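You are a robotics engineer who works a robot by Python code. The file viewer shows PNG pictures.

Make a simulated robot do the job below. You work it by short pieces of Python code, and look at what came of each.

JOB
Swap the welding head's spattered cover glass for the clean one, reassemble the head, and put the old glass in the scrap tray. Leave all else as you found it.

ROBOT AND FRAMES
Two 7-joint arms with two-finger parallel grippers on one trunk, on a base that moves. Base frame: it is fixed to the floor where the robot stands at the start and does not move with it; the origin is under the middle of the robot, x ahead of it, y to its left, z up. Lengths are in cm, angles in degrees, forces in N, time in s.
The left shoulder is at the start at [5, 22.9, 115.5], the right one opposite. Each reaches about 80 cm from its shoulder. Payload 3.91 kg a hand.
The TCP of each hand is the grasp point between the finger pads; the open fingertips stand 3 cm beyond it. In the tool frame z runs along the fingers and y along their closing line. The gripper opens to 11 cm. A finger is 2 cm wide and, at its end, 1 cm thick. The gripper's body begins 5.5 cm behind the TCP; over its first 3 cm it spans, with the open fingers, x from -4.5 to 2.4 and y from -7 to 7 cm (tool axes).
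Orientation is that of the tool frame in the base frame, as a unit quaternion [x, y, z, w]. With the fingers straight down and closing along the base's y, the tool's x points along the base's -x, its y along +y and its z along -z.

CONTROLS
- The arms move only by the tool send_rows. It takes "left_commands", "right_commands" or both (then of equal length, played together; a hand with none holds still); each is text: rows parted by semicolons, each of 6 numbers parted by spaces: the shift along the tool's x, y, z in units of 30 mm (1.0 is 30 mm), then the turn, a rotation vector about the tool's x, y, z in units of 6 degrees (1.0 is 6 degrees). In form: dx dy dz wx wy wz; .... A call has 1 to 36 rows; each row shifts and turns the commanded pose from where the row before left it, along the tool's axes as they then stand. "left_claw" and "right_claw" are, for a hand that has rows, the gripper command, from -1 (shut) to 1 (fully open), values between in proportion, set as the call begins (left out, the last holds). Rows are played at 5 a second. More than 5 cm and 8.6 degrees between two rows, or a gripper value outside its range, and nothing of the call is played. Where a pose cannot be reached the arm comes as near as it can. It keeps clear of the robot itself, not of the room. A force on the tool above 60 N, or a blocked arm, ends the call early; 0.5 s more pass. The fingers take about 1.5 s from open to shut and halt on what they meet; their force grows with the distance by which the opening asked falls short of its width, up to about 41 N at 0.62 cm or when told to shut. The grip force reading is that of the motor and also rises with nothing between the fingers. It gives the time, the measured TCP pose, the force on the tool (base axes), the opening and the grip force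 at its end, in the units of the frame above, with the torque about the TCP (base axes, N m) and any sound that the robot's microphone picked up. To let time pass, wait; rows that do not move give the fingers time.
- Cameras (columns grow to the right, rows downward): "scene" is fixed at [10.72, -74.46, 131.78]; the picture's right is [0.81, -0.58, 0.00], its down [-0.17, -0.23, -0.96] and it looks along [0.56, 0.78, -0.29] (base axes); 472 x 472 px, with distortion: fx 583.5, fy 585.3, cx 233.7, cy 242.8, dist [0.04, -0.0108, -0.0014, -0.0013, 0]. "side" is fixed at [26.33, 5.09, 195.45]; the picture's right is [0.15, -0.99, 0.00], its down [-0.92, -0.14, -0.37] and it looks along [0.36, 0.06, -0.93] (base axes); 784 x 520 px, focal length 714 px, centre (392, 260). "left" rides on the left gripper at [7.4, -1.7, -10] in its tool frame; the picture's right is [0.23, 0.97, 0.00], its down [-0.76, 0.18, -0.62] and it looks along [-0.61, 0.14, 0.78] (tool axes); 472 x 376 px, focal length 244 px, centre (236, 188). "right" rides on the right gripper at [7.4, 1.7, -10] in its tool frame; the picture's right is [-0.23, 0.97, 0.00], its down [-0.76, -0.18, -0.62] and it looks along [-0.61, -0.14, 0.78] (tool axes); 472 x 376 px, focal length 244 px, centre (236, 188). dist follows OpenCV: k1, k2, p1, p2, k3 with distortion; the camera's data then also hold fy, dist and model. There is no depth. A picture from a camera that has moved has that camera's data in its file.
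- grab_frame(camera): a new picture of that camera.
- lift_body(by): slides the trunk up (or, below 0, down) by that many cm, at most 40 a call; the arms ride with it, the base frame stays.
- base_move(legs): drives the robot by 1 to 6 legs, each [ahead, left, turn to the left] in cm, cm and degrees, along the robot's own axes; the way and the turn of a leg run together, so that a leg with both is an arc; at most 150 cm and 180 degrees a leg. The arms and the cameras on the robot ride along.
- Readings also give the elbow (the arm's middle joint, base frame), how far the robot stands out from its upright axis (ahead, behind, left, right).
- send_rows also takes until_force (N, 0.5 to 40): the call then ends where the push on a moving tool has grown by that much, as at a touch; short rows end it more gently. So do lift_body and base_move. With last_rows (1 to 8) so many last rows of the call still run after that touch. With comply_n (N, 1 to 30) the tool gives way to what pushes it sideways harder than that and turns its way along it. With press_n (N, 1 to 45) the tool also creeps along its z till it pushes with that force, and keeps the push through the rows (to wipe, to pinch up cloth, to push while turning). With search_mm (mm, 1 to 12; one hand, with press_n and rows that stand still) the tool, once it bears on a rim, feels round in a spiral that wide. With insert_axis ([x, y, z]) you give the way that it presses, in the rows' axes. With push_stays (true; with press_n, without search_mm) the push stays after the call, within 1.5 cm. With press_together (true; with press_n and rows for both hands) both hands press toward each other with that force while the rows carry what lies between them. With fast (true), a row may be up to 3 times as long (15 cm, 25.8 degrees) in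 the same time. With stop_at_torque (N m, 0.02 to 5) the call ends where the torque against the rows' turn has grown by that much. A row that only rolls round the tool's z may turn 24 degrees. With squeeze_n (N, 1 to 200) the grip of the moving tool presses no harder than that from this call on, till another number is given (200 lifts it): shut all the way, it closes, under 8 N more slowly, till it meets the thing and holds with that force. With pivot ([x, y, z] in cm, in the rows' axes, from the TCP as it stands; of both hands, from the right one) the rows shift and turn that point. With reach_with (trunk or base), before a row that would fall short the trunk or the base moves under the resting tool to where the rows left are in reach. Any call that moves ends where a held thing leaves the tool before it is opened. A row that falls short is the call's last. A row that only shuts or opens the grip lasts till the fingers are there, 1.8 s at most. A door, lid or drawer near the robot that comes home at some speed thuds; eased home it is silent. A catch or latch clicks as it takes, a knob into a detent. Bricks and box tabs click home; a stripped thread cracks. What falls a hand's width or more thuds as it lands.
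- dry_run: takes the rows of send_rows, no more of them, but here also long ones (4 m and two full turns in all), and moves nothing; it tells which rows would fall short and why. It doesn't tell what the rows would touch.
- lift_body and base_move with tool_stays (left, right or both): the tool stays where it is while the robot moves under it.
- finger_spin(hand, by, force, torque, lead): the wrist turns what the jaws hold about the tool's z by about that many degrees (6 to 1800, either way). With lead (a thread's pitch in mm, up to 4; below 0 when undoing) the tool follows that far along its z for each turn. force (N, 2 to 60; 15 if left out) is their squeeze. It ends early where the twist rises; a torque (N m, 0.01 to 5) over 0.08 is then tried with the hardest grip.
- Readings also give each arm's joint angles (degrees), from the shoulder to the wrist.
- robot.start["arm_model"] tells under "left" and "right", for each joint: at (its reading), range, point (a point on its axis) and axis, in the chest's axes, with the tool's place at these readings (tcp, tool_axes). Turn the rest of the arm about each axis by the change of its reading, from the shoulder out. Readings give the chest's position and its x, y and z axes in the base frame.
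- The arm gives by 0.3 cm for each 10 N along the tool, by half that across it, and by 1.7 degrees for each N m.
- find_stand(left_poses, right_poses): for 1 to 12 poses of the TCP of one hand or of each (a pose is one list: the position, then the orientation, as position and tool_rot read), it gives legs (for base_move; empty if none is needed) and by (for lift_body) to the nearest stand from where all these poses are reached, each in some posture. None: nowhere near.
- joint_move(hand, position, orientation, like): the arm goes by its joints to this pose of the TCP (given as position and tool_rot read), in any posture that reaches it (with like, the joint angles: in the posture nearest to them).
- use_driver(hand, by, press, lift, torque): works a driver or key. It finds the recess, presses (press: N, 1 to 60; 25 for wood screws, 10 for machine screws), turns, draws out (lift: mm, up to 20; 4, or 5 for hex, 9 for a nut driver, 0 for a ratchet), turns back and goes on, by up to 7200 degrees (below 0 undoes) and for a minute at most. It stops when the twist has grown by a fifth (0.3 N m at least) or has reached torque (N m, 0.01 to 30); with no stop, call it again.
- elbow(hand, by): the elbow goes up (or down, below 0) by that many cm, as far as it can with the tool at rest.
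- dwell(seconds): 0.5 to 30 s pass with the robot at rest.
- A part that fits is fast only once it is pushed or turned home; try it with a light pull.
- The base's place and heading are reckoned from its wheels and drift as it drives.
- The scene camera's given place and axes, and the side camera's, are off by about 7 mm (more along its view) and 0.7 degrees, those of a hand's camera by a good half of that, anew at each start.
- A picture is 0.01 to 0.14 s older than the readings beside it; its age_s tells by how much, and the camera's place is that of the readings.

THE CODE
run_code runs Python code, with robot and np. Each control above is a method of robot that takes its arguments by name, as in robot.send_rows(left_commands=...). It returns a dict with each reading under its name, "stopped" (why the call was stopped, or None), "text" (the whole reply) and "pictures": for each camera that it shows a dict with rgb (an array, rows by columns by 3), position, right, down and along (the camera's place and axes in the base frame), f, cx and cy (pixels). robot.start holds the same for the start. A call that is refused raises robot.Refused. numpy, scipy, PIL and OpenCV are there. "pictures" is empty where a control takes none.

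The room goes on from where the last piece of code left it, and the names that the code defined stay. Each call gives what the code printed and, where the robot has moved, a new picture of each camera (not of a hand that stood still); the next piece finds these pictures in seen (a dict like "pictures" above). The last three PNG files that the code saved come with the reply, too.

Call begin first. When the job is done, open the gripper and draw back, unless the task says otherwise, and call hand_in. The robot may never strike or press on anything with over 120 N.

Request:
begin()

```text
The code runs in /workdir/runs/start0.
time: 0.0
left_position: [35.23, 2.46, 120.0]
left_tool_rot: [0.0, 1.0, 0.0, 0.0]
left_contact_force: [0.2, -0.6, 0.1]
left_wrist_torque: [-0.01, -0.01, -0.01]
left_opening: 11.02
left_grasp_force: 0.1
left_joint angles: [110.9, 16.6, -69.6, 97.3, -65.0, 112.0, -90.7]
left_elbow: [33.08, 29.91, 126.92]
right_position: [32.55, -25.84, 113.73]
right_tool_rot: [0.0, 1.0, 0.001, 0.0]
right_contact_force: [-0.1, -0.1, 0.3]
right_wrist_torque: [-0.01, 0.04, -0.02]
right_opening: 11.0
right_grasp_force: 0.1
right_joint angles: [-12.2, 128.3, 34.4, 122.9, -49.2, 83.5, -133.6]
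right_elbow: [10.78, -46.65, 134.75]
trunk travel left (down, up): [-37.5, 12.8]
robot x, y, heading: [0.04, 0.2, 0.1]
stands out: [40.5, 29.5, 36.2, 53.9]
chest position: [-0.03, 0.07, 115.62]
chest axes: [[1.0, 0.0, 0.0], [0.0, 1.0, 0.0], [0.0, 0.0, 1.0]]
at 0 s; pictures: scene, right, left, side
```

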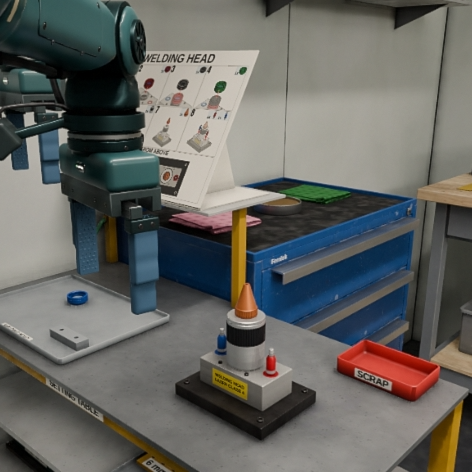

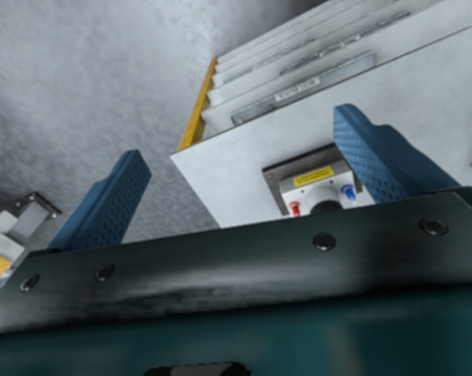

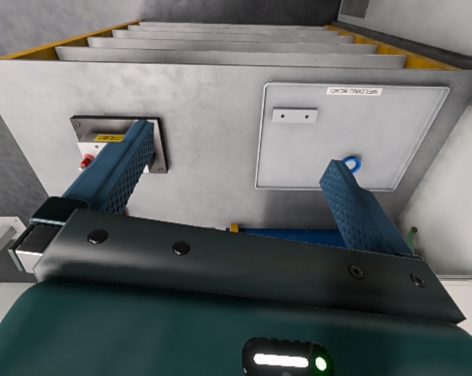

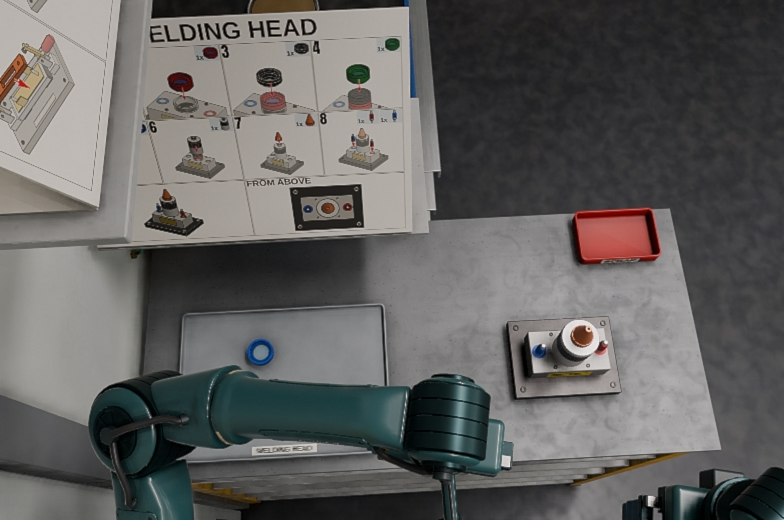

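```python
from PIL import Image
import cv2
print(robot.start.keys())
P=robot.start['pictures']
for k,v in P.items():
    print(k,{a:b for a,b in v.items() if a!='rgb'})
def save(img,name,box=None,s=3):
    im=Image.fromarray(img)
    if box: im=im.crop(box)
    im=im.resize((int(im.width*s),int(im.height*s)),Image.BICUBIC)
    im.save(name)
save(P['side']['rgb'],'a.png',(120,0,440,250),4)
save(P['scene']['rgb'],'b.png',(150,260,350,450),5)
save(P['scene']['rgb'],'c.png',(120,40,280,220),5)
print(robot.start['arm_model'])
```

```text
dict_keys(['stopped', 'text', 'time', 'left_position', 'left_tool_rot', 'left_contact_force', 'left_wrist_torque', 'left_opening', 'left_grasp_force', 'left_joint angles', 'left_elbow', 'right_position', 'right_tool_rot', 'right_contact_force', 'right_wrist_torque', 'right_opening', 'right_grasp_force', 'right_joint angles', 'right_elbow', 'trunk travel left (down, up)', 'robot x, y, heading', 'stands out', 'chest position', 'chest axes', 'pictures', 'arm_model'])
scene {'position': array([ 10.72, -74.46, 131.78]), 'right': array([ 0.8145, -0.5802,  0.    ]), 'down': array([-0.1658, -0.2328, -0.9583]), 'along': array([ 0.556 ,  0.7805, -0.2858]), 'f': 583.5, 'cx': 233.7, 'cy': 242.8, 'fy': 585.3, 'dist': array([ 0.04  , -0.0108, -0.0014, -0.0013,  0.    ]), 'model': 'radial', 'age_s': 0.092}
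right {'position': array([ 25.29, -24.08, 123.82]), 'right': array([2.268e-01, 9.739e-01, 4.000e-04]), 'down': array([ 0.762 , -0.1777,  0.6228]), 'along': array([ 0.6066, -0.1409, -0.7824]), 'f': 243.8, 'cx': 236.0, 'cy': 188.0, 'age_s': 0.047}
left {'position': array([ 27.89,   0.76, 129.94]), 'right': array([-2.269e-01,  9.739e-01, -2.000e-04]), 'down': array([0.7622, 0.1776, 0.6225]), 'along': array([ 0.6064,  0.1411, -0.7826]), 'f': 243.8, 'cx': 236.0, 'cy': 188.0, 'age_s': 0.041}
side {'position': array([ 26.33,   5.09, 195.45]), 'right': array([ 0.1513, -0.9885,  0.    ]), 'down': array([-0.9201, -0.1408, -0.3654]), 'along': array([ 0.3612,  0.0553, -0.9308]), 'f': 714.3, 'cx': 392.0, 'cy': 260.0, 'age_s': 0.085}
{'left': {'at': [110.89, 16.61, -69.61, 97.29, -64.97, 111.97, -90.7], 'range': [[-66.0, 170.0], [-23.0, 147.0], [-147.0, 147.0], [2.0, 144.0], [-164.0, 164.0], [-115.0, 115.0], [-172.0, 172.0]], 'point': [[5.0, 16.46, 0.0], [5.0, 22.9, 0.0], [13.33, 25.56, 3.18], [33.01, 29.96, 11.43], [34.93, 21.4, 15.81], [35.16, 2.49, 23.45], [35.16, 2.49, 17.95]], 'axis': [[0.0, -1.0, 0.0], [-0.3565, 0.0, 0.9343], [-0.8953, -0.2859, -0.3417], [0.4272, -0.3339, -0.8402], [-0.0115, 0.9272, -0.3743], [0.9999, 0.0124, 0.0], [0.0, 0.0002, 1.0]], 'slides': [False, False, False, False, False, False, False], 'tcp': [35.16, 2.48, 4.45], 'tool_axes': [[-1.0, -0.0001, 0.0], [-0.0001, 1.0, -0.0002], [0.0, -0.0002, -1.0]]}, 'right': {'at': [-12.23, 128.31, 34.38, 122.9, -49.2, 83.49, -133.56], 'range': [[-66.0, 170.0], [-23.0, 147.0], [-147.0, 147.0], [2.0, 144.0], [-164.0, 164.0], [-115.0, 115.0], [-172.0, 172.0]], 'point': [[5.0, -16.46, 0.0], [5.0, -22.9, 0.0], [6.22, -30.2, 5.63], [10.87, -46.53, 19.3], [18.64, -40.55, 19.52], [32.61, -25.86, 17.23], [32.62, -25.86, 11.73]],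 'axis': [[0.0, -1.0, 0.0], [-0.9773, 0.0, 0.2119], [0.1313, -0.7847, 0.6058], [-0.4146, 0.5116, 0.7526], [0.6848, 0.7201, -0.1122], [-0.7246, 0.6891, 0.0005], [0.0004, 0.0011, -1.0]], 'slides': [False, False, False, False, False, False, False], 'tcp': [32.62, -25.84, -1.77], 'tool_axes': [[-1.0, 0.0, -0.0004], [0.0, 1.0, 0.0011], [0.0004, 0.0011, -1.0]]}}
at 0 s; pictures: a.png, b.png, c.png
```

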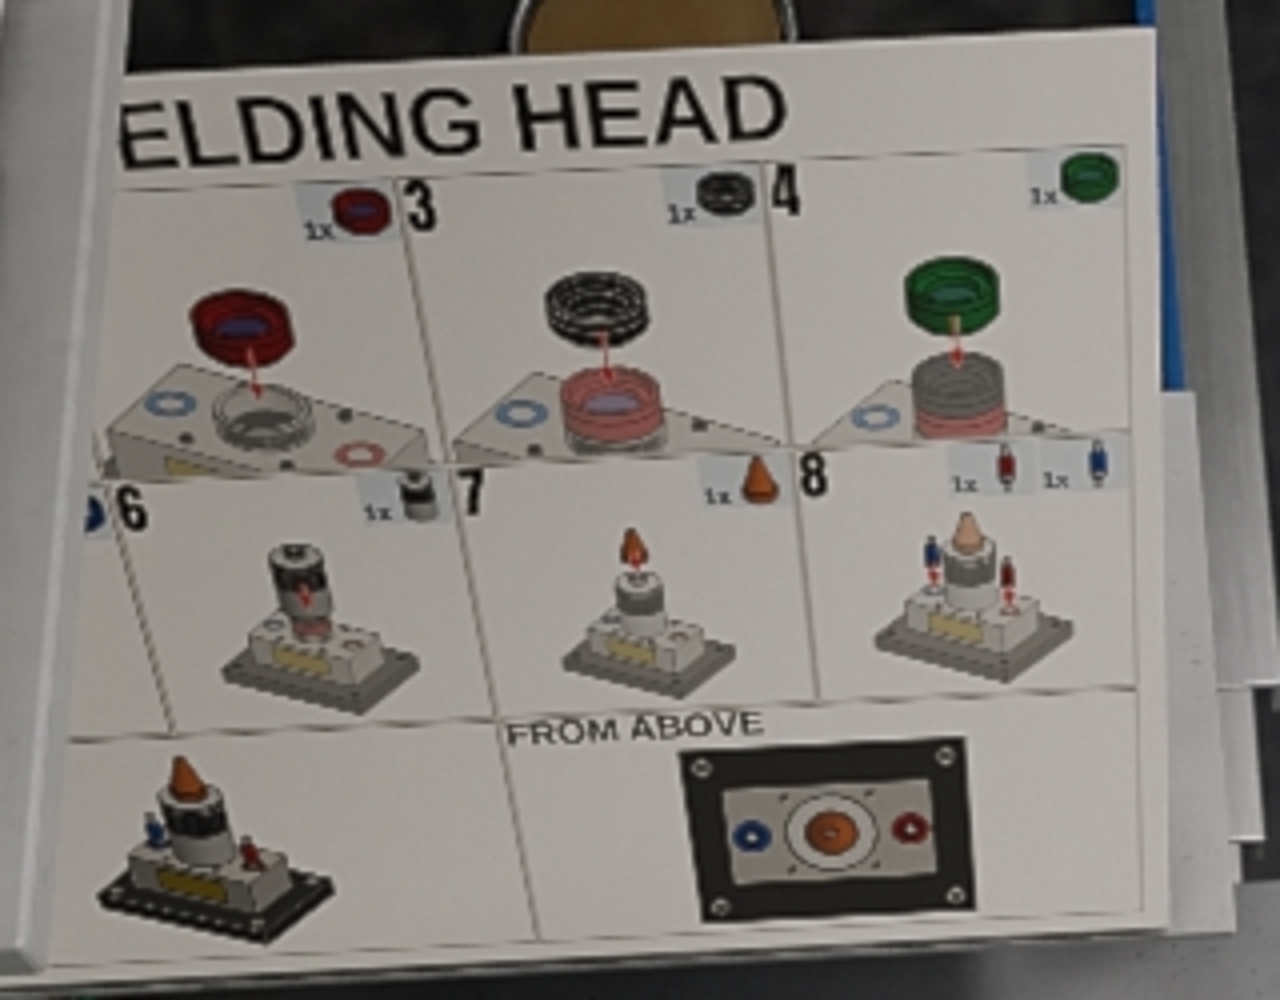

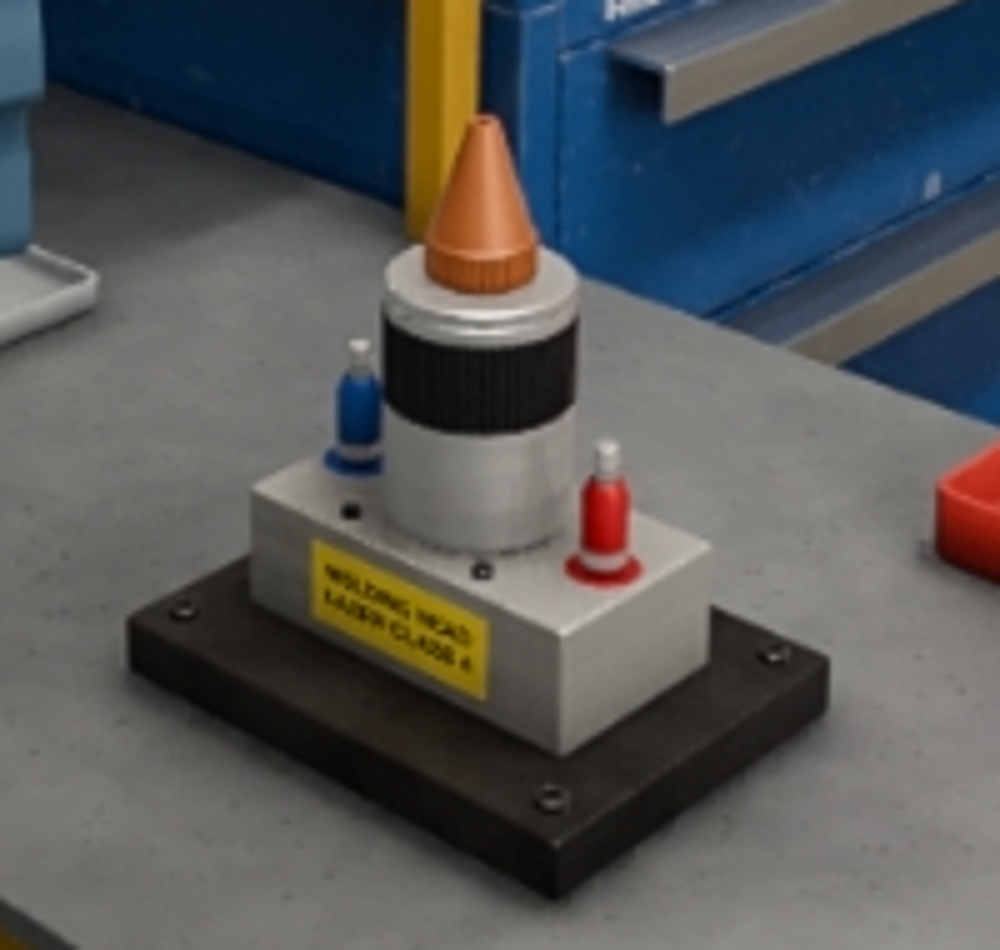

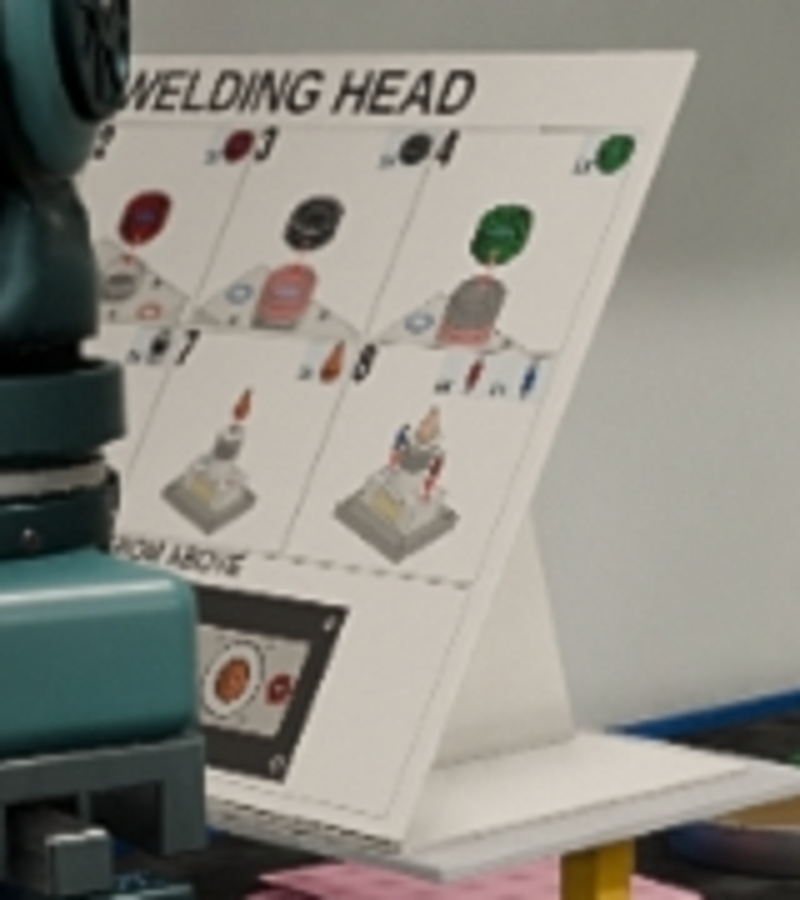

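```python
from scipy.spatial.transform import Rotation as R
def ray(c,u,v):
    if 'dist' in c:
        K=np.array([[c['f'],0,c['cx']],[0,c.get('fy',c['f']),c['cy']],[0,0,1]])
        x,y=cv2.undistortPoints(np.array([[[u,v]]],float),K,np.array(c['dist']))[0,0]
    else:
        x,y=(u-c['cx'])/c['f'],(v-c['cy'])/c['f']
    d=np.array(c['along'])+x*np.array(c['right'])+y*np.array(c['down'])
    return np.array(c['position'],float),d/np.linalg.norm(d)
def proj(c,p):
    q=np.array(p,float)-c['position']
    x,y,z=q@c['right'],q@c['down'],q@c['along']
    x/=z;y/=z
    if 'dist' in c:
        k1,k2,p1,p2,k3=c['dist'];r2=x*x+y*y;s=1+k1*r2+k2*r2*r2
        x,y=x*s+2*p1*x*y+p2*(r2+2*x*x),y*s+p1*(r2+2*y*y)+2*p2*x*y
    return np.array([c['cx']+c['f']*x,c['cy']+c.get('fy',c['f'])*y])
def tri(*obs):
    A=np.zeros((3,3));b=np.zeros(3);rs=[]
    for c,u,v in obs:
        o,d=ray(c,u,v);M=np.eye(3)-np.outer(d,d);A+=M;b+=M@o;rs.append((o,M))
    p=np.linalg.solve(A,b)
    return p.round(2),[round(float(np.linalg.norm(M@(p-o))),2) for o,M in rs]
def onz(c,u,v,z):
    o,d=ray(c,u,v);return (o+d*(z-o[2])/d[2]).round(2)
save(P['side']['rgb'],'a.png',(490,290,640,410),7)
save(P['side']['rgb'],'b.png',(170,290,400,470),4)
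save(P['scene']['rgb'],'c.png',(0,260,190,400),5)
sc,sd=P['scene'],P['side']
print('nozzle',tri((sc,246.8,284),(sd,588,328)))
print('glass',tri((sc,77,296),(sd,260,351),(P['left'],350,164)))
print('plate corner near right',tri((sc,150+557/5,260+846/5),(sd,621,392)))
print('plate corner near left',tri((sc,150+130/5,260+615/5),(sd,515,398)))
print('plate corner far right',tri((sc,150+828/5,260+658/5),(sd,609,316)))
print('table corner',tri((sc,468,389),(sd,669,209)))
```

```text
nozzle (array([ 55.3 , -16.12, 104.47]), [0.77, 0.77])
glass (array([48.51, 29.  , 89.45]), [1.17, 1.22, 0.39])
plate corner near right (array([ 51.09, -25.17,  88.91]), [0.87, 0.87])
plate corner near left (array([47.77, -9.68, 89.13]), [0.84, 0.84])
plate corner far right (array([ 62.6 , -22.77,  89.09]), [0.93, 0.93])
table corner (array([ 83.81, -32.46,  86.95]), [0.8, 0.8])
at 0 s; pictures: a.png, b.png, c.png
```

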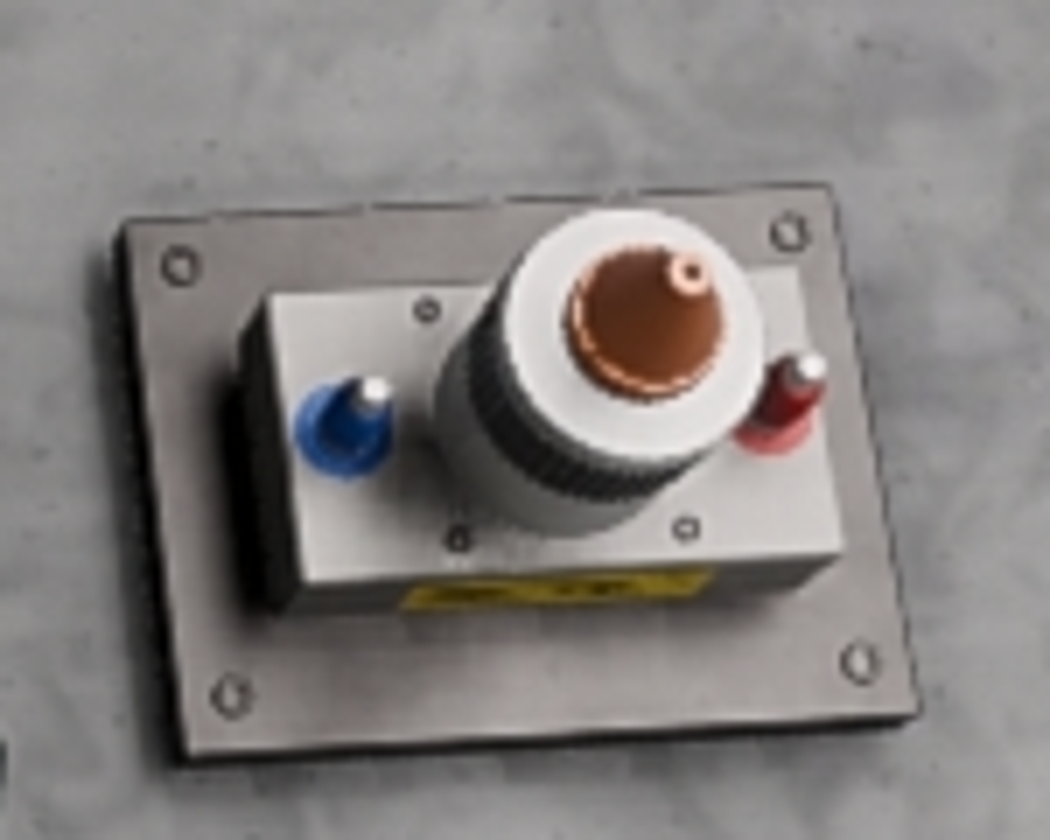

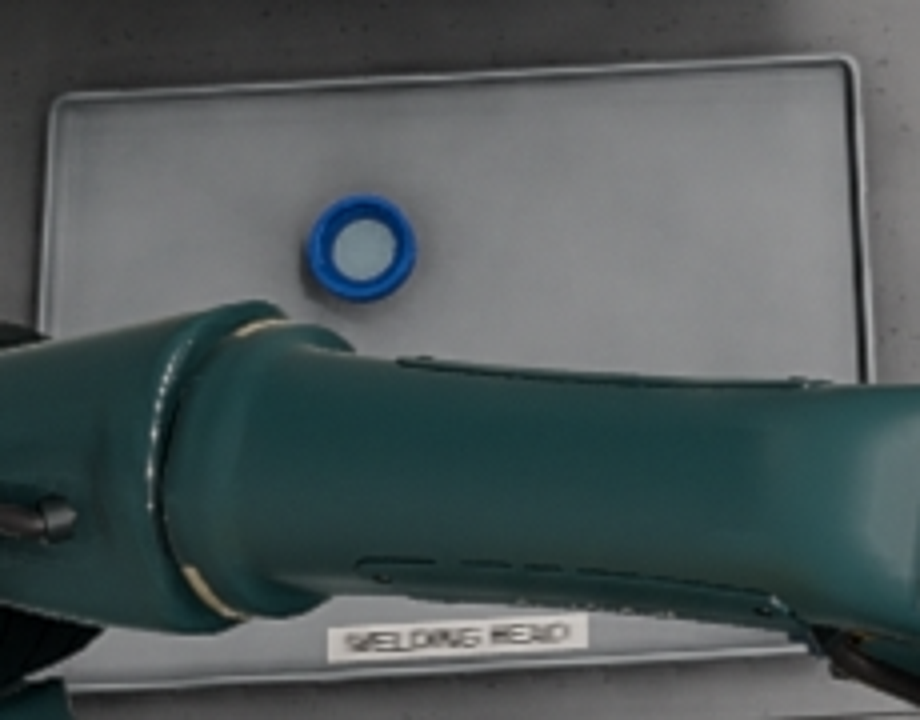

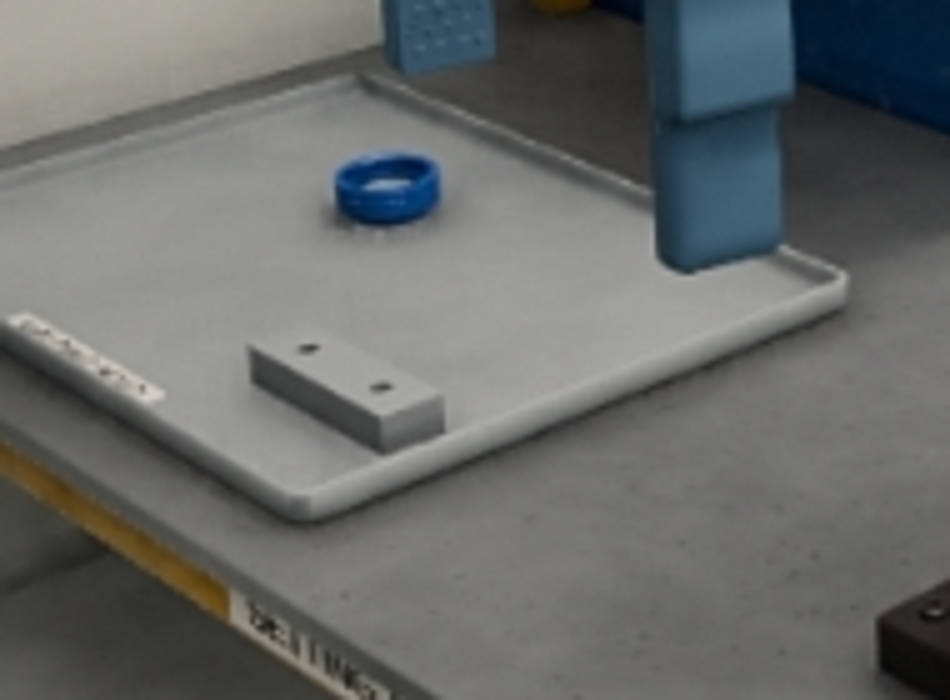

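```python
print(tri((sc,259.4,50),(sd,408.7,7)),tri((sc,201,209.6),(sd,412,232)))
ST={'r':robot.start}
def upd(r):
    ST['r']=r;return r
def pose(h):
    r=ST['r'];return np.array(r[h+'_position'],float),R.from_quat(r[h+'_tool_rot'])
def Rz(a): # fingers down, yawed by a about base z
    return R.from_euler('z',a,degrees=True)*R.from_quat([0,1,0,0])
def mkrows(p0,R0,p1,R1,step=2.0,astep=6.0,n=None):
    p1=np.array(p1,float)
    rv=(R0.inv()*R1).as_rotvec()
    if n is None: n=int(max(1,np.ceil(np.linalg.norm(p1-p0)/step),np.ceil(np.degrees(np.linalg.norm(rv))/astep)))
    rows=[]
    for i in range(n):
        Ri=R0*R.from_rotvec(rv*i/n)
        d=Ri.inv().apply((p1-p0)/n)/3
        w=np.degrees(rv/n)/6
        rows.append(np.r_[d,w])
    return rows
def txt(rows): return '; '.join(' '.join('%.5f'%x for x in r) for r in rows)
def rep(r,h):
    e=(R.from_quat(r[h+'_tool_rot'])*R.from_quat([0,1,0,0]).inv()).as_euler('ZYX',degrees=True).round(1)
    snd=[l for l in r['text'].split('\n') if not l.startswith(('left_','right_','time','trunk','robot x','stands','chest','at '))]
    print(h,'t',r['time'],'p',r[h+'_position'],'ypr',e,'F',r[h+'_contact_force'],'T',r[h+'_wrist_torque'],'op',r[h+'_opening'],'g',r[h+'_grasp_force'],'stop',r['stopped'],snd)
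def dry(h,p1,R1):
    p0,R0=pose(h)
    rows=mkrows(p0,R0,p1,R1,4,8)
    if len(rows)>36: rows=mkrows(p0,R0,p1,R1,n=36)
    r=robot.dry_run(**{h+'_commands':txt(rows)});print(r['text'])
def go(h,p1,R1=None,step=2.5,astep=7,claw=None,still=0,quiet=False,**kw):
    p0,R0=pose(h)
    if R1 is None:R1=R0
    rows=mkrows(p0,R0,p1,R1,step,astep)+[np.zeros(6)]*still
    while rows:
        a={h+'_commands':txt(rows[:36])};rows=rows[36:]
        if claw is not None:a[h+'_claw']=claw
        r=upd(robot.send_rows(**a,**kw))
        if r['stopped']:break
    if not quiet:rep(r,h)
    return r
def grab(c):
    r=robot.grab_frame(camera=c);return r['pictures'][c]
Rl=R.from_euler('y',-45,degrees=True)*Rz(0)
print(Rl.as_matrix().round(2))
dry('left',[45,20,125],Rl)
```

```text
(array([ 78.01,  11.5 , 134.92]), [0.44, 0.44]) (array([ 63.67,   8.51, 108.69]), [0.68, 0.68])
[[-0.71  0.    0.71]
 [ 0.    1.    0.  ]
 [-0.71  0.   -0.71]]
every row is in reach
at 0 s; pictures: scene, side
```

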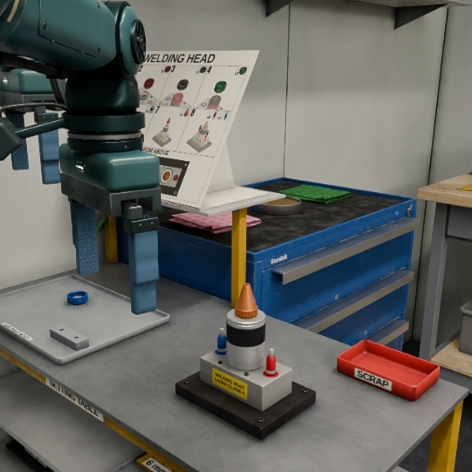

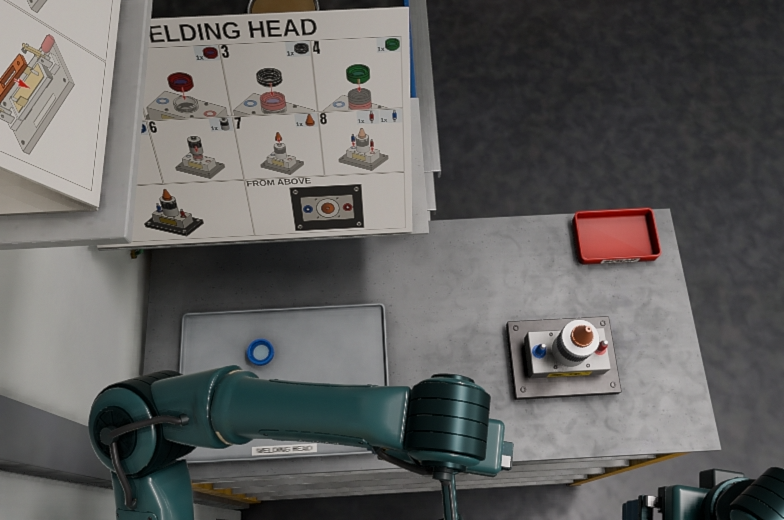

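```python
Rl=R.from_euler('z',20,degrees=True)*R.from_euler('y',-70,degrees=True)*Rz(0)
dry('left',[46,15,118],Rl)
```

```text
every row is in reach
at 0 s; pictures: scene, side
```

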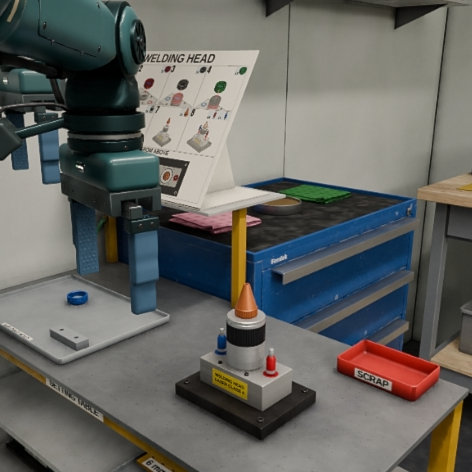

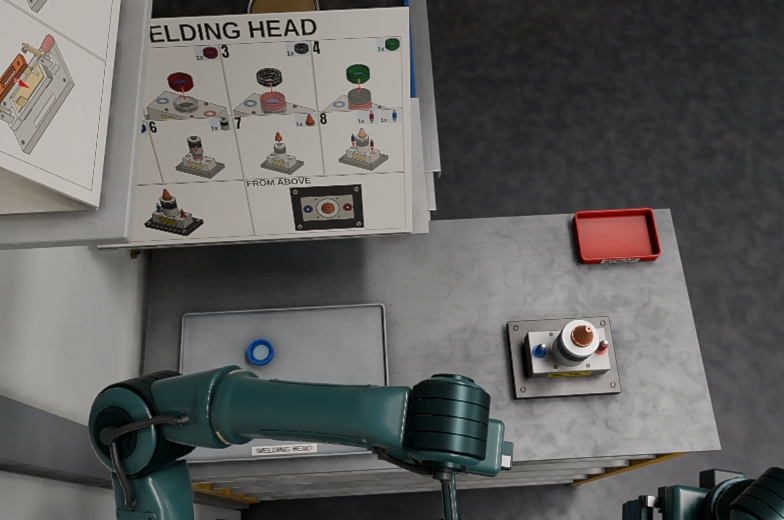

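```python
r=go('left',[46,15,118],Rl,still=2)
print(r['text'])
c=grab('left')
save(c['rgb'][::-1,::-1].copy(),'a.png',None,2.5)
```

```text
left t 2.8 p [45.92, 15.0, 117.98] ypr [ 20.7 -70.1  -0.6] F [-0.6, -0.1, -0.1] T [-0.03, -0.01, -0.04] op 11.02 g 0.1 stop None ["left joints allow a turn about the tool's z of: [120.0, -250.0]"]
time: 2.8
left_position: [45.92, 15.0, 117.98]
left_tool_rot: [-0.144, 0.806, 0.099, 0.566]
left_contact_force: [-0.6, -0.1, -0.1]
left_mean force: [0.34, 0.23, 0.24]
left_wrist_torque: [-0.03, -0.01, -0.04]
left_opening: 11.02
left_grasp_force: 0.1
left_joint angles: [125.3, 33.2, -104.7, 130.4, -129.0, 103.4, -69.6]
left_elbow: [27.44, 38.11, 130.95]
right_position: [32.54, -25.85, 113.73]
right_tool_rot: [0.0, 1.0, 0.001, 0.0]
right_contact_force: [0.1, -0.4, -0.3]
right_mean force: [0.34, -0.54, 0.24]
right_wrist_torque: [0.02, 0.0, 0.04]
right_opening: 11.0
right_grasp_force: 0.0
right_joint angles: [-12.2, 128.3, 34.4, 122.9, -49.2, 83.5, -133.6]
right_elbow: [10.78, -46.65, 134.75]
left joints allow a turn about the tool's z of: [120.0, -250.0]
trunk travel left (down, up): [-37.5, 12.8]
robot x, y, heading: [0.04, 0.2, 0.1]
stands out: [51.1, 29.5, 44.6, 53.9]
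chest position: [-0.04, 0.06, 115.62]
chest axes: [[1.0, 0.0, 0.0001], [0.0, 1.0, 0.0001], [-0.0001, -0.0001, 1.0]]
at 3 s; pictures: scene, left, side, a.png
```

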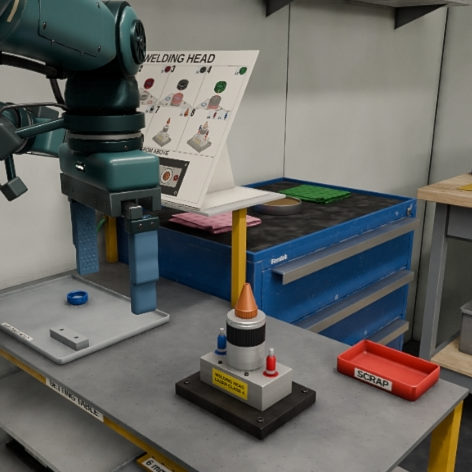

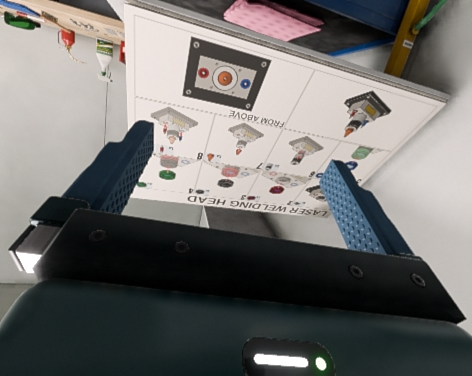

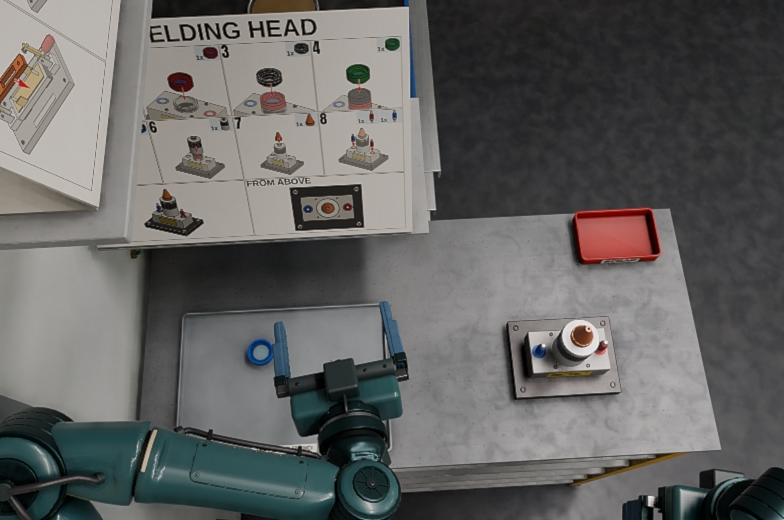

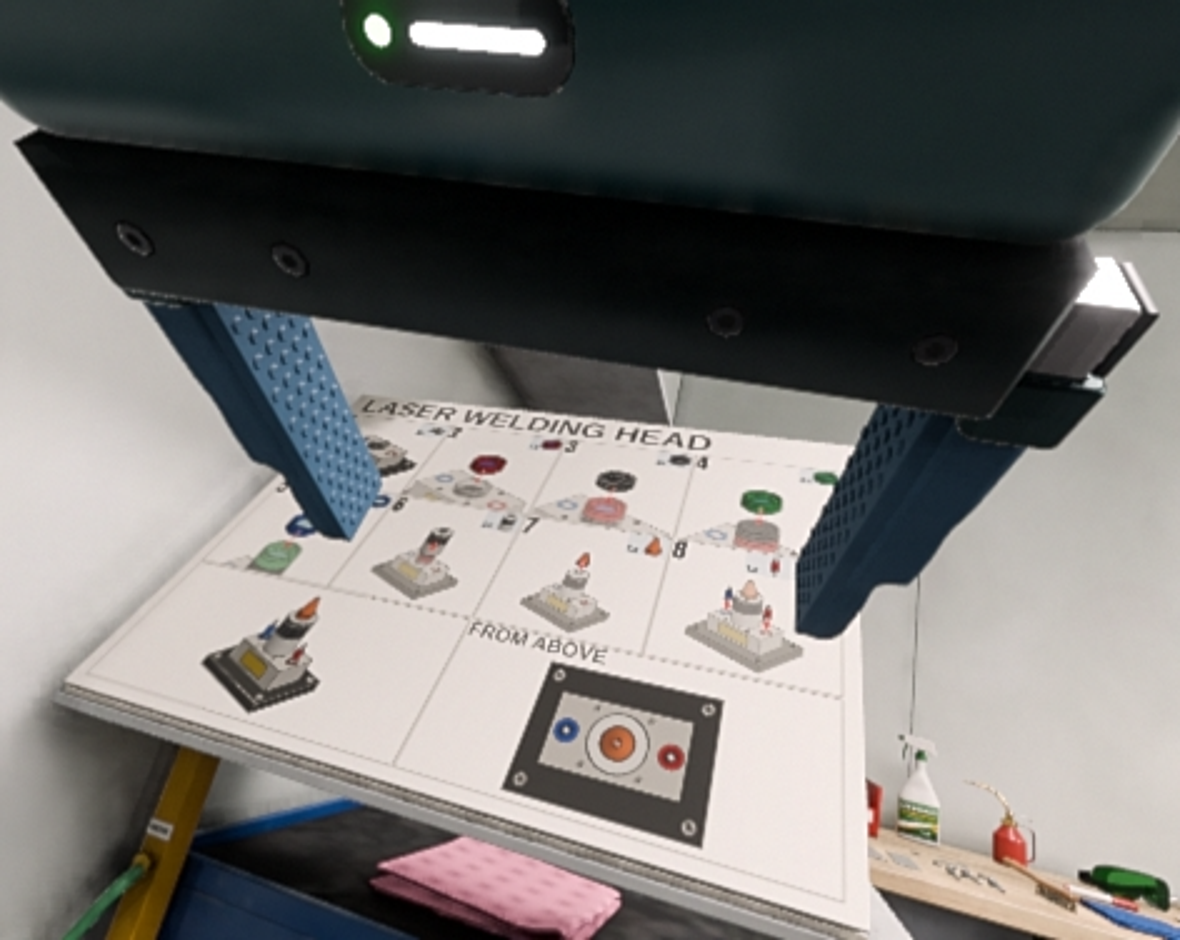

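```python
for uv in [(146,260),(138,420),(669,209),(720,449),(390,468),(183,312),(384,305),(391,452),(573,212),(655,209),(661,258),(578,263)]:
    print(uv,onz(sd,*uv,87))
save(c['rgb'][::-1,::-1].copy(),'a.png',(60,150,260,290),6)
```

```text
(146, 260) [62.34 51.2  87.  ]
(138, 420) [37.18 45.28 87.  ]
(669, 209) [ 84.54 -33.03  87.  ]
(720, 449) [ 46.09 -40.92  87.  ]
(390, 468) [36.04  6.87 87.  ]
(183, 312) [54.64 42.96 87.  ]
(384, 305) [60.62 11.63 87.  ]
(391, 452) [38.31  7.08 87.  ]
(573, 212) [ 81.54 -17.13  87.  ]
(655, 209) [ 84.18 -30.7   87.  ]
(661, 258) [ 75.41 -31.83  87.  ]
(578, 263) [ 72.48 -18.49  87.  ]
at 3 s; pictures: a.png
```

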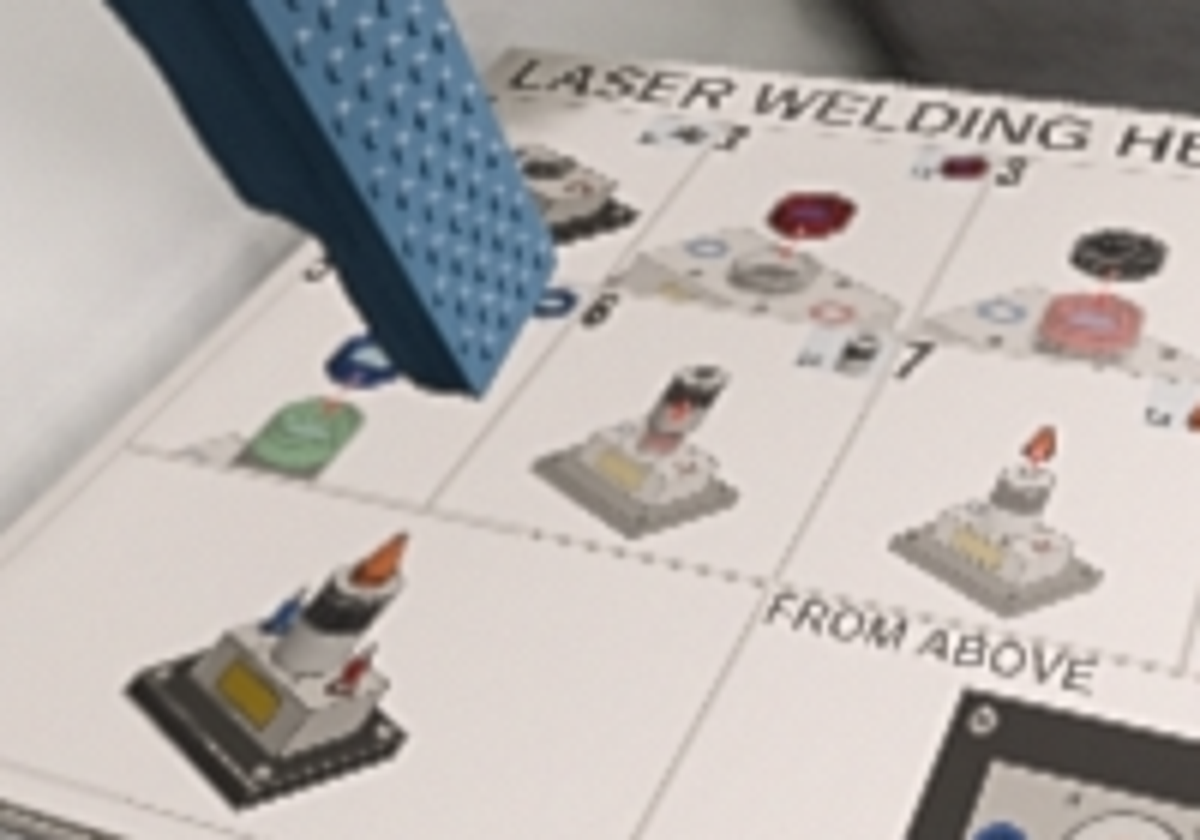

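```python
Rl=R.from_euler('z',35,degrees=True)*R.from_euler('y',-78,degrees=True)*Rz(0)
r=go('left',[54,24,124],Rl,still=2)
print(r['left_elbow'],r['stands out'])
c=grab('left')
save(c['rgb'][::-1,::-1].copy(),'a.png',(60,140,400,376),4)
```

```text
left t 4.4 p [51.29, 18.43, 121.07] ypr [ 21.4 -74.7   6.1] F [2.9, 1.0, 1.4] T [0.0, 0.13, 0.07] op 11.02 g 0.0 stop stopped in row 5 (left hand): the arm was blocked (forearm on something outside); the commanded pose is now the measured one ["left joints allow a turn about the tool's z of: [110.0, -260.0]", 'the left forearm leant on something, up to 66 N', 'hardest press of base, trunk or arm so far: 66 N', 'stops so far: 1', 'stopped in row 5 (left hand): the arm was blocked (forearm on something outside); the commanded pose is now the measured one']
[26.57, 39.11, 130.79] [57.0, 29.5, 45.2, 54.5]
at 4 s; hardest press of base, trunk or arm so far: 66 N; pictures: scene, right, left, side, a.png
```

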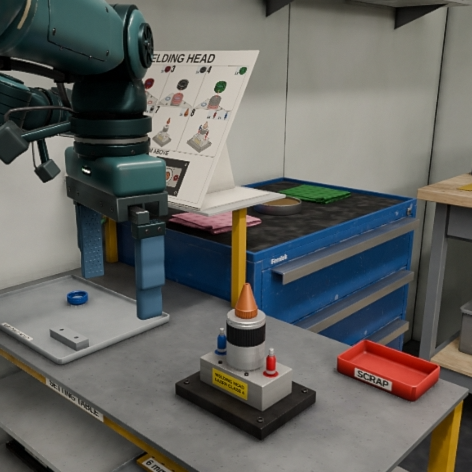

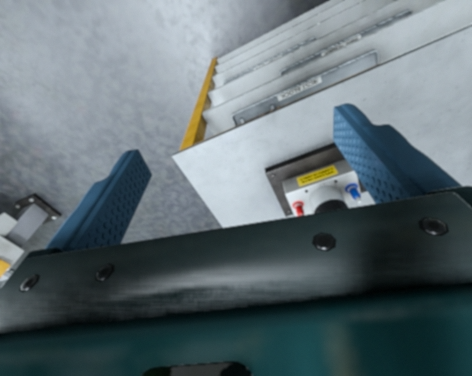

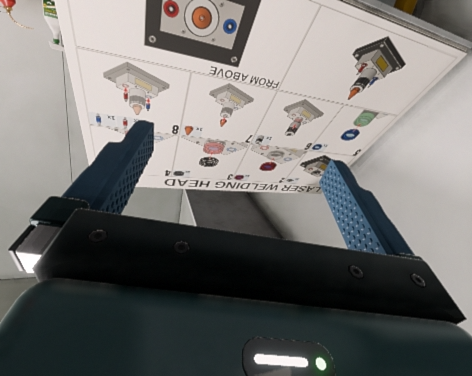

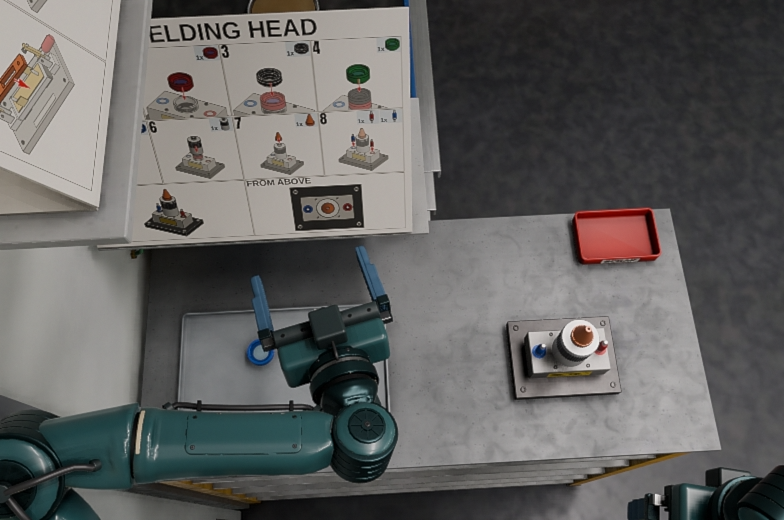

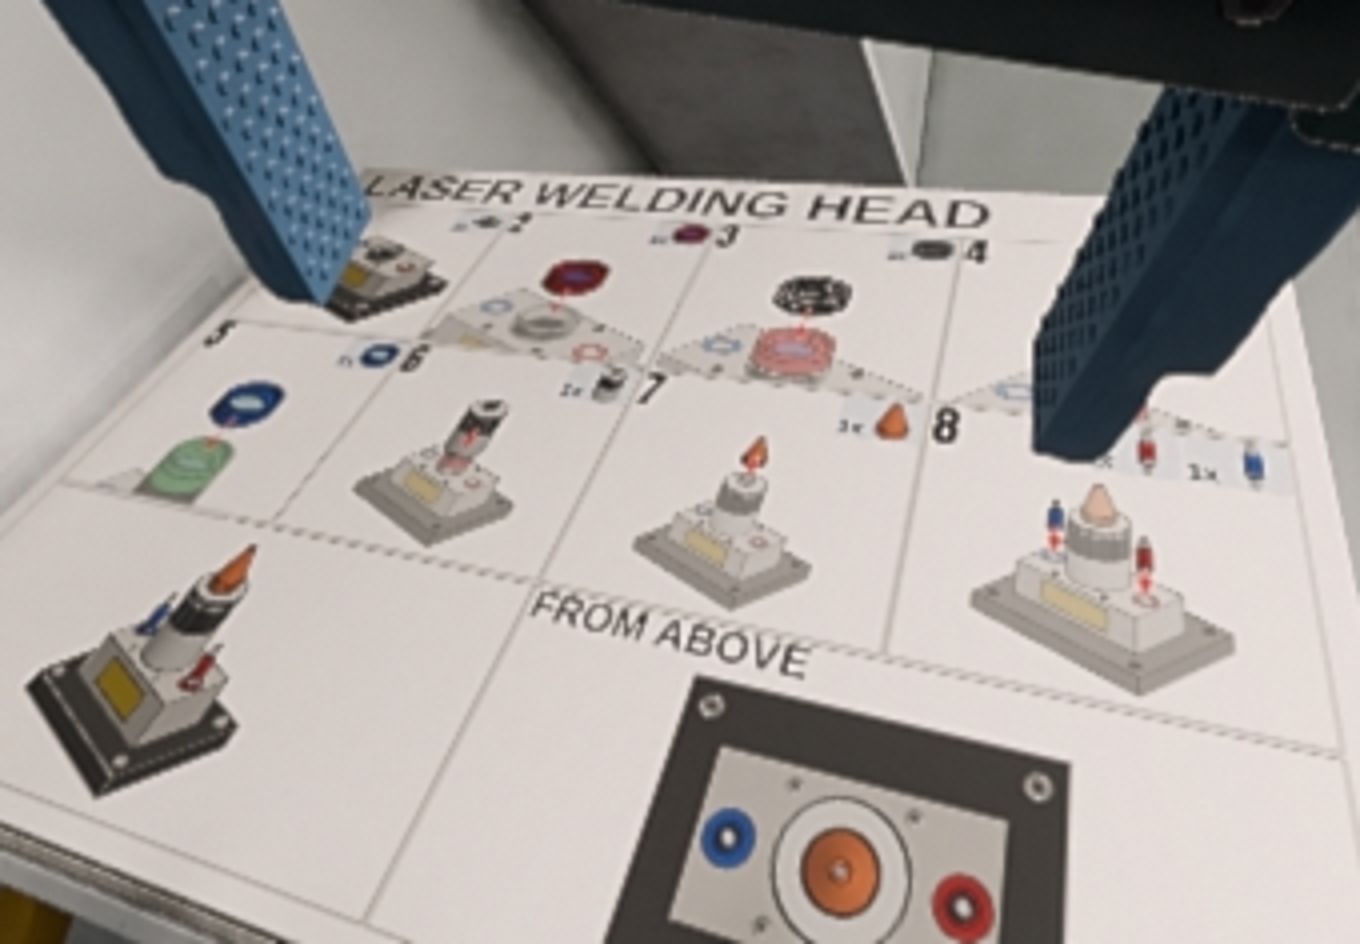

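```python
print(r['text'])
r=upd(robot.base_move(legs=[[0,-10,0]]))
print(r['text'])
```

```text
time: 4.4
left_position: [51.29, 18.43, 121.07]
left_tool_rot: [-0.179, 0.774, 0.154, 0.587]
left_contact_force: [2.9, 1.0, 1.4]
left_wrist_torque: [0.0, 0.13, 0.07]
left_opening: 11.02
left_grasp_force: 0.0
left_joint angles: [126.8, 35.3, -108.3, 120.7, -133.9, 102.0, -76.6]
left_elbow: [26.57, 39.11, 130.79]
right_position: [32.99, -26.43, 113.4]
right_tool_rot: [0.002, 1.0, 0.004, -0.002]
right_contact_force: [0.1, 1.0, 0.4]
right_wrist_torque: [-0.05, 0.01, 0.02]
right_opening: 11.0
right_grasp_force: 0.1
right_joint angles: [-12.2, 128.3, 34.4, 122.9, -49.2, 83.6, -133.6]
right_elbow: [10.7, -46.61, 134.93]
left joints allow a turn about the tool's z of: [110.0, -260.0]
the left forearm leant on something, up to 66 N
trunk travel left (down, up): [-37.5, 12.8]
robot x, y, heading: [0.05, 0.15, -0.1]
stands out: [57.0, 29.5, 45.2, 54.5]
chest position: [0.47, -0.58, 115.39]
chest axes: [[1.0, -0.0032, -0.0051], [0.0032, 1.0, 0.0063], [0.0051, -0.0063, 1.0]]
hardest press of base, trunk or arm so far: 66 N
stops so far: 1
stopped in row 5 (left hand): the arm was blocked (forearm on something outside); the commanded pose is now the measured one
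time: 6.1
left_position: [50.76, 9.1, 121.22]
left_tool_rot: [-0.183, 0.773, 0.151, 0.589]
left_contact_force: [0.0, 0.2, 0.4]
left_wrist_torque: [0.03, 0.02, -0.04]
left_opening: 11.02
left_grasp_force: 0.0
left_joint angles: [126.8, 35.2, -108.5, 120.5, -134.0, 102.0, -76.5]
left_elbow: [26.67, 29.05, 130.99]
right_position: [32.36, -35.85, 113.73]
right_tool_rot: [0.0, 1.0, 0.0, 0.0]
right_contact_force: [0.2, -0.9, -0.4]
right_wrist_torque: [-0.03, 0.01, -0.03]
right_opening: 11.0
right_grasp_force: 0.0
right_joint angles: [-12.2, 128.3, 34.4, 122.9, -49.2, 83.5, -133.6]
right_elbow: [10.35, -56.45, 134.92]
the left forearm leant on something, up to 47 N
trunk travel left (down, up): [-37.5, 12.8]
robot x, y, heading: [0.08, -10.06, -0.1]
stands out: [56.6, 29.5, 45.9, 53.8]
chest position: [-0.21, -9.94, 115.53]
chest axes: [[1.0, -0.0017, 0.0], [0.0017, 1.0, -0.0007], [0.0, 0.0007, 1.0]]
hardest press of base, trunk or arm so far: 66 N
stops so far: 1
at 6 s; hardest press of base, trunk or arm so far: 66 N; pictures: scene, right, left, side
```

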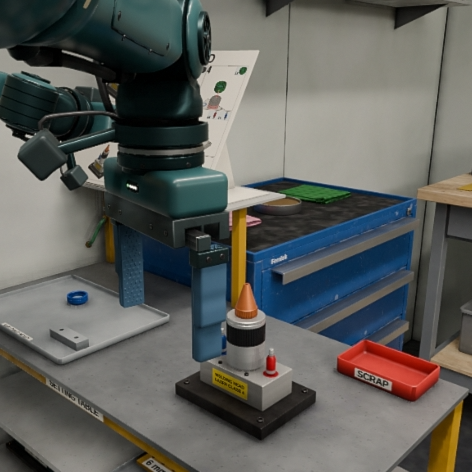

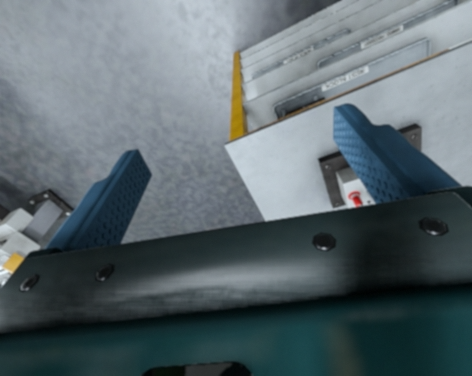

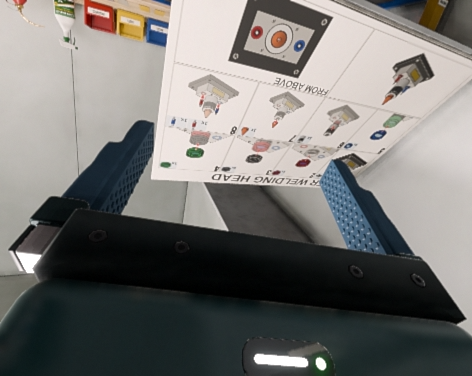

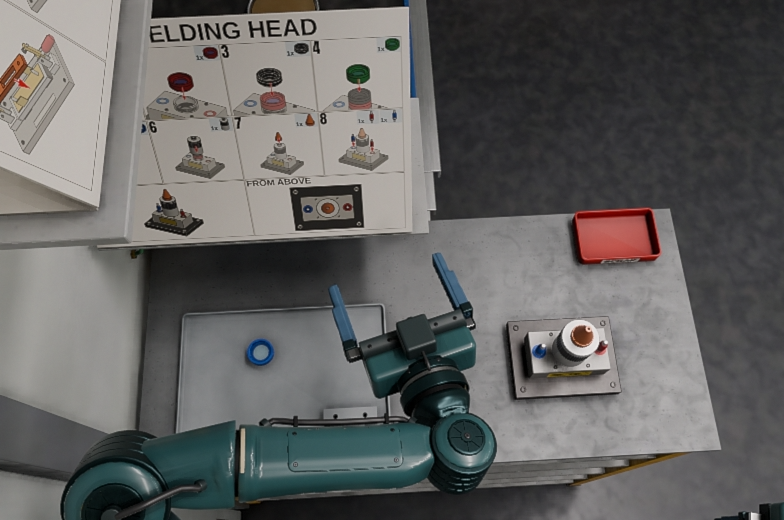

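```python
r=upd(robot.base_move(legs=[[0,-6,0],[4.5,-4,0]]))
print(r['text'])
def goe(h,p1,R1,k=4,**kw):
    p0,R0=pose(h);p1=np.array(p1,float);rv=(R0.inv()*R1).as_rotvec()
    for i in range(1,k+1):
        r=go(h,p0+(p1-p0)*i/k,R0*R.from_rotvec(rv*i/k),quiet=True,**kw)
        e=r['left_elbow']
        if r['stopped'] or e[1]>33+0.21*(e[0]-26): print('HALT',e);break
    rep(r,h);print(' elbow',r[h+'_elbow'],r[h+'_joint angles']);return r
r=goe('left',[45,0,120],Rz(0),5)
```

```text
time: 8.2
left_position: [55.28, -0.81, 121.26]
left_tool_rot: [-0.183, 0.773, 0.152, 0.588]
left_contact_force: [-0.8, -0.4, 1.1]
left_wrist_torque: [0.01, -0.02, 0.03]
left_opening: 11.02
left_grasp_force: 0.0
left_joint angles: [126.8, 35.2, -108.5, 120.5, -134.0, 102.0, -76.5]
left_elbow: [30.66, 19.0, 130.72]
right_position: [37.12, -45.99, 113.67]
right_tool_rot: [-0.001, 1.0, 0.0, 0.0]
right_contact_force: [-0.2, 0.5, 0.4]
right_wrist_torque: [0.05, 0.01, 0.01]
right_opening: 11.0
right_grasp_force: 0.0
right_joint angles: [-12.2, 128.3, 34.4, 122.9, -49.2, 83.5, -133.6]
right_elbow: [15.3, -66.57, 134.68]
trunk travel left (down, up): [-37.5, 12.8]
robot x, y, heading: [4.67, -19.94, -0.2]
stands out: [56.6, 29.5, 45.8, 53.9]
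chest position: [4.54, -20.12, 115.5]
chest axes: [[1.0, -0.0007, -0.0003], [0.0007, 1.0, 0.0003], [0.0003, -0.0003, 1.0]]
hardest press of base, trunk or arm so far: 66 N
stops so far: 1
left t 13.4 p [45.04, 0.02, 119.9] ypr [ 0.1 -0.2  0.1] F [-0.4, 0.3, 0.7] T [0.0, 0.02, 0.02] op 11.02 g 0.1 stop None ["left joints allow a turn about the tool's z of: [50.0, -310.0]", 'hardest press of base, trunk or arm so far: 66 N', 'stops so far: 1']
 elbow [28.36, 23.0, 129.42] [127.3, 44.6, -95.1, 99.0, -60.1, 106.3, -122.3]
at 13 s; hardest press of base, trunk or arm so far: 66 N; pictures: scene, right, left, side
```

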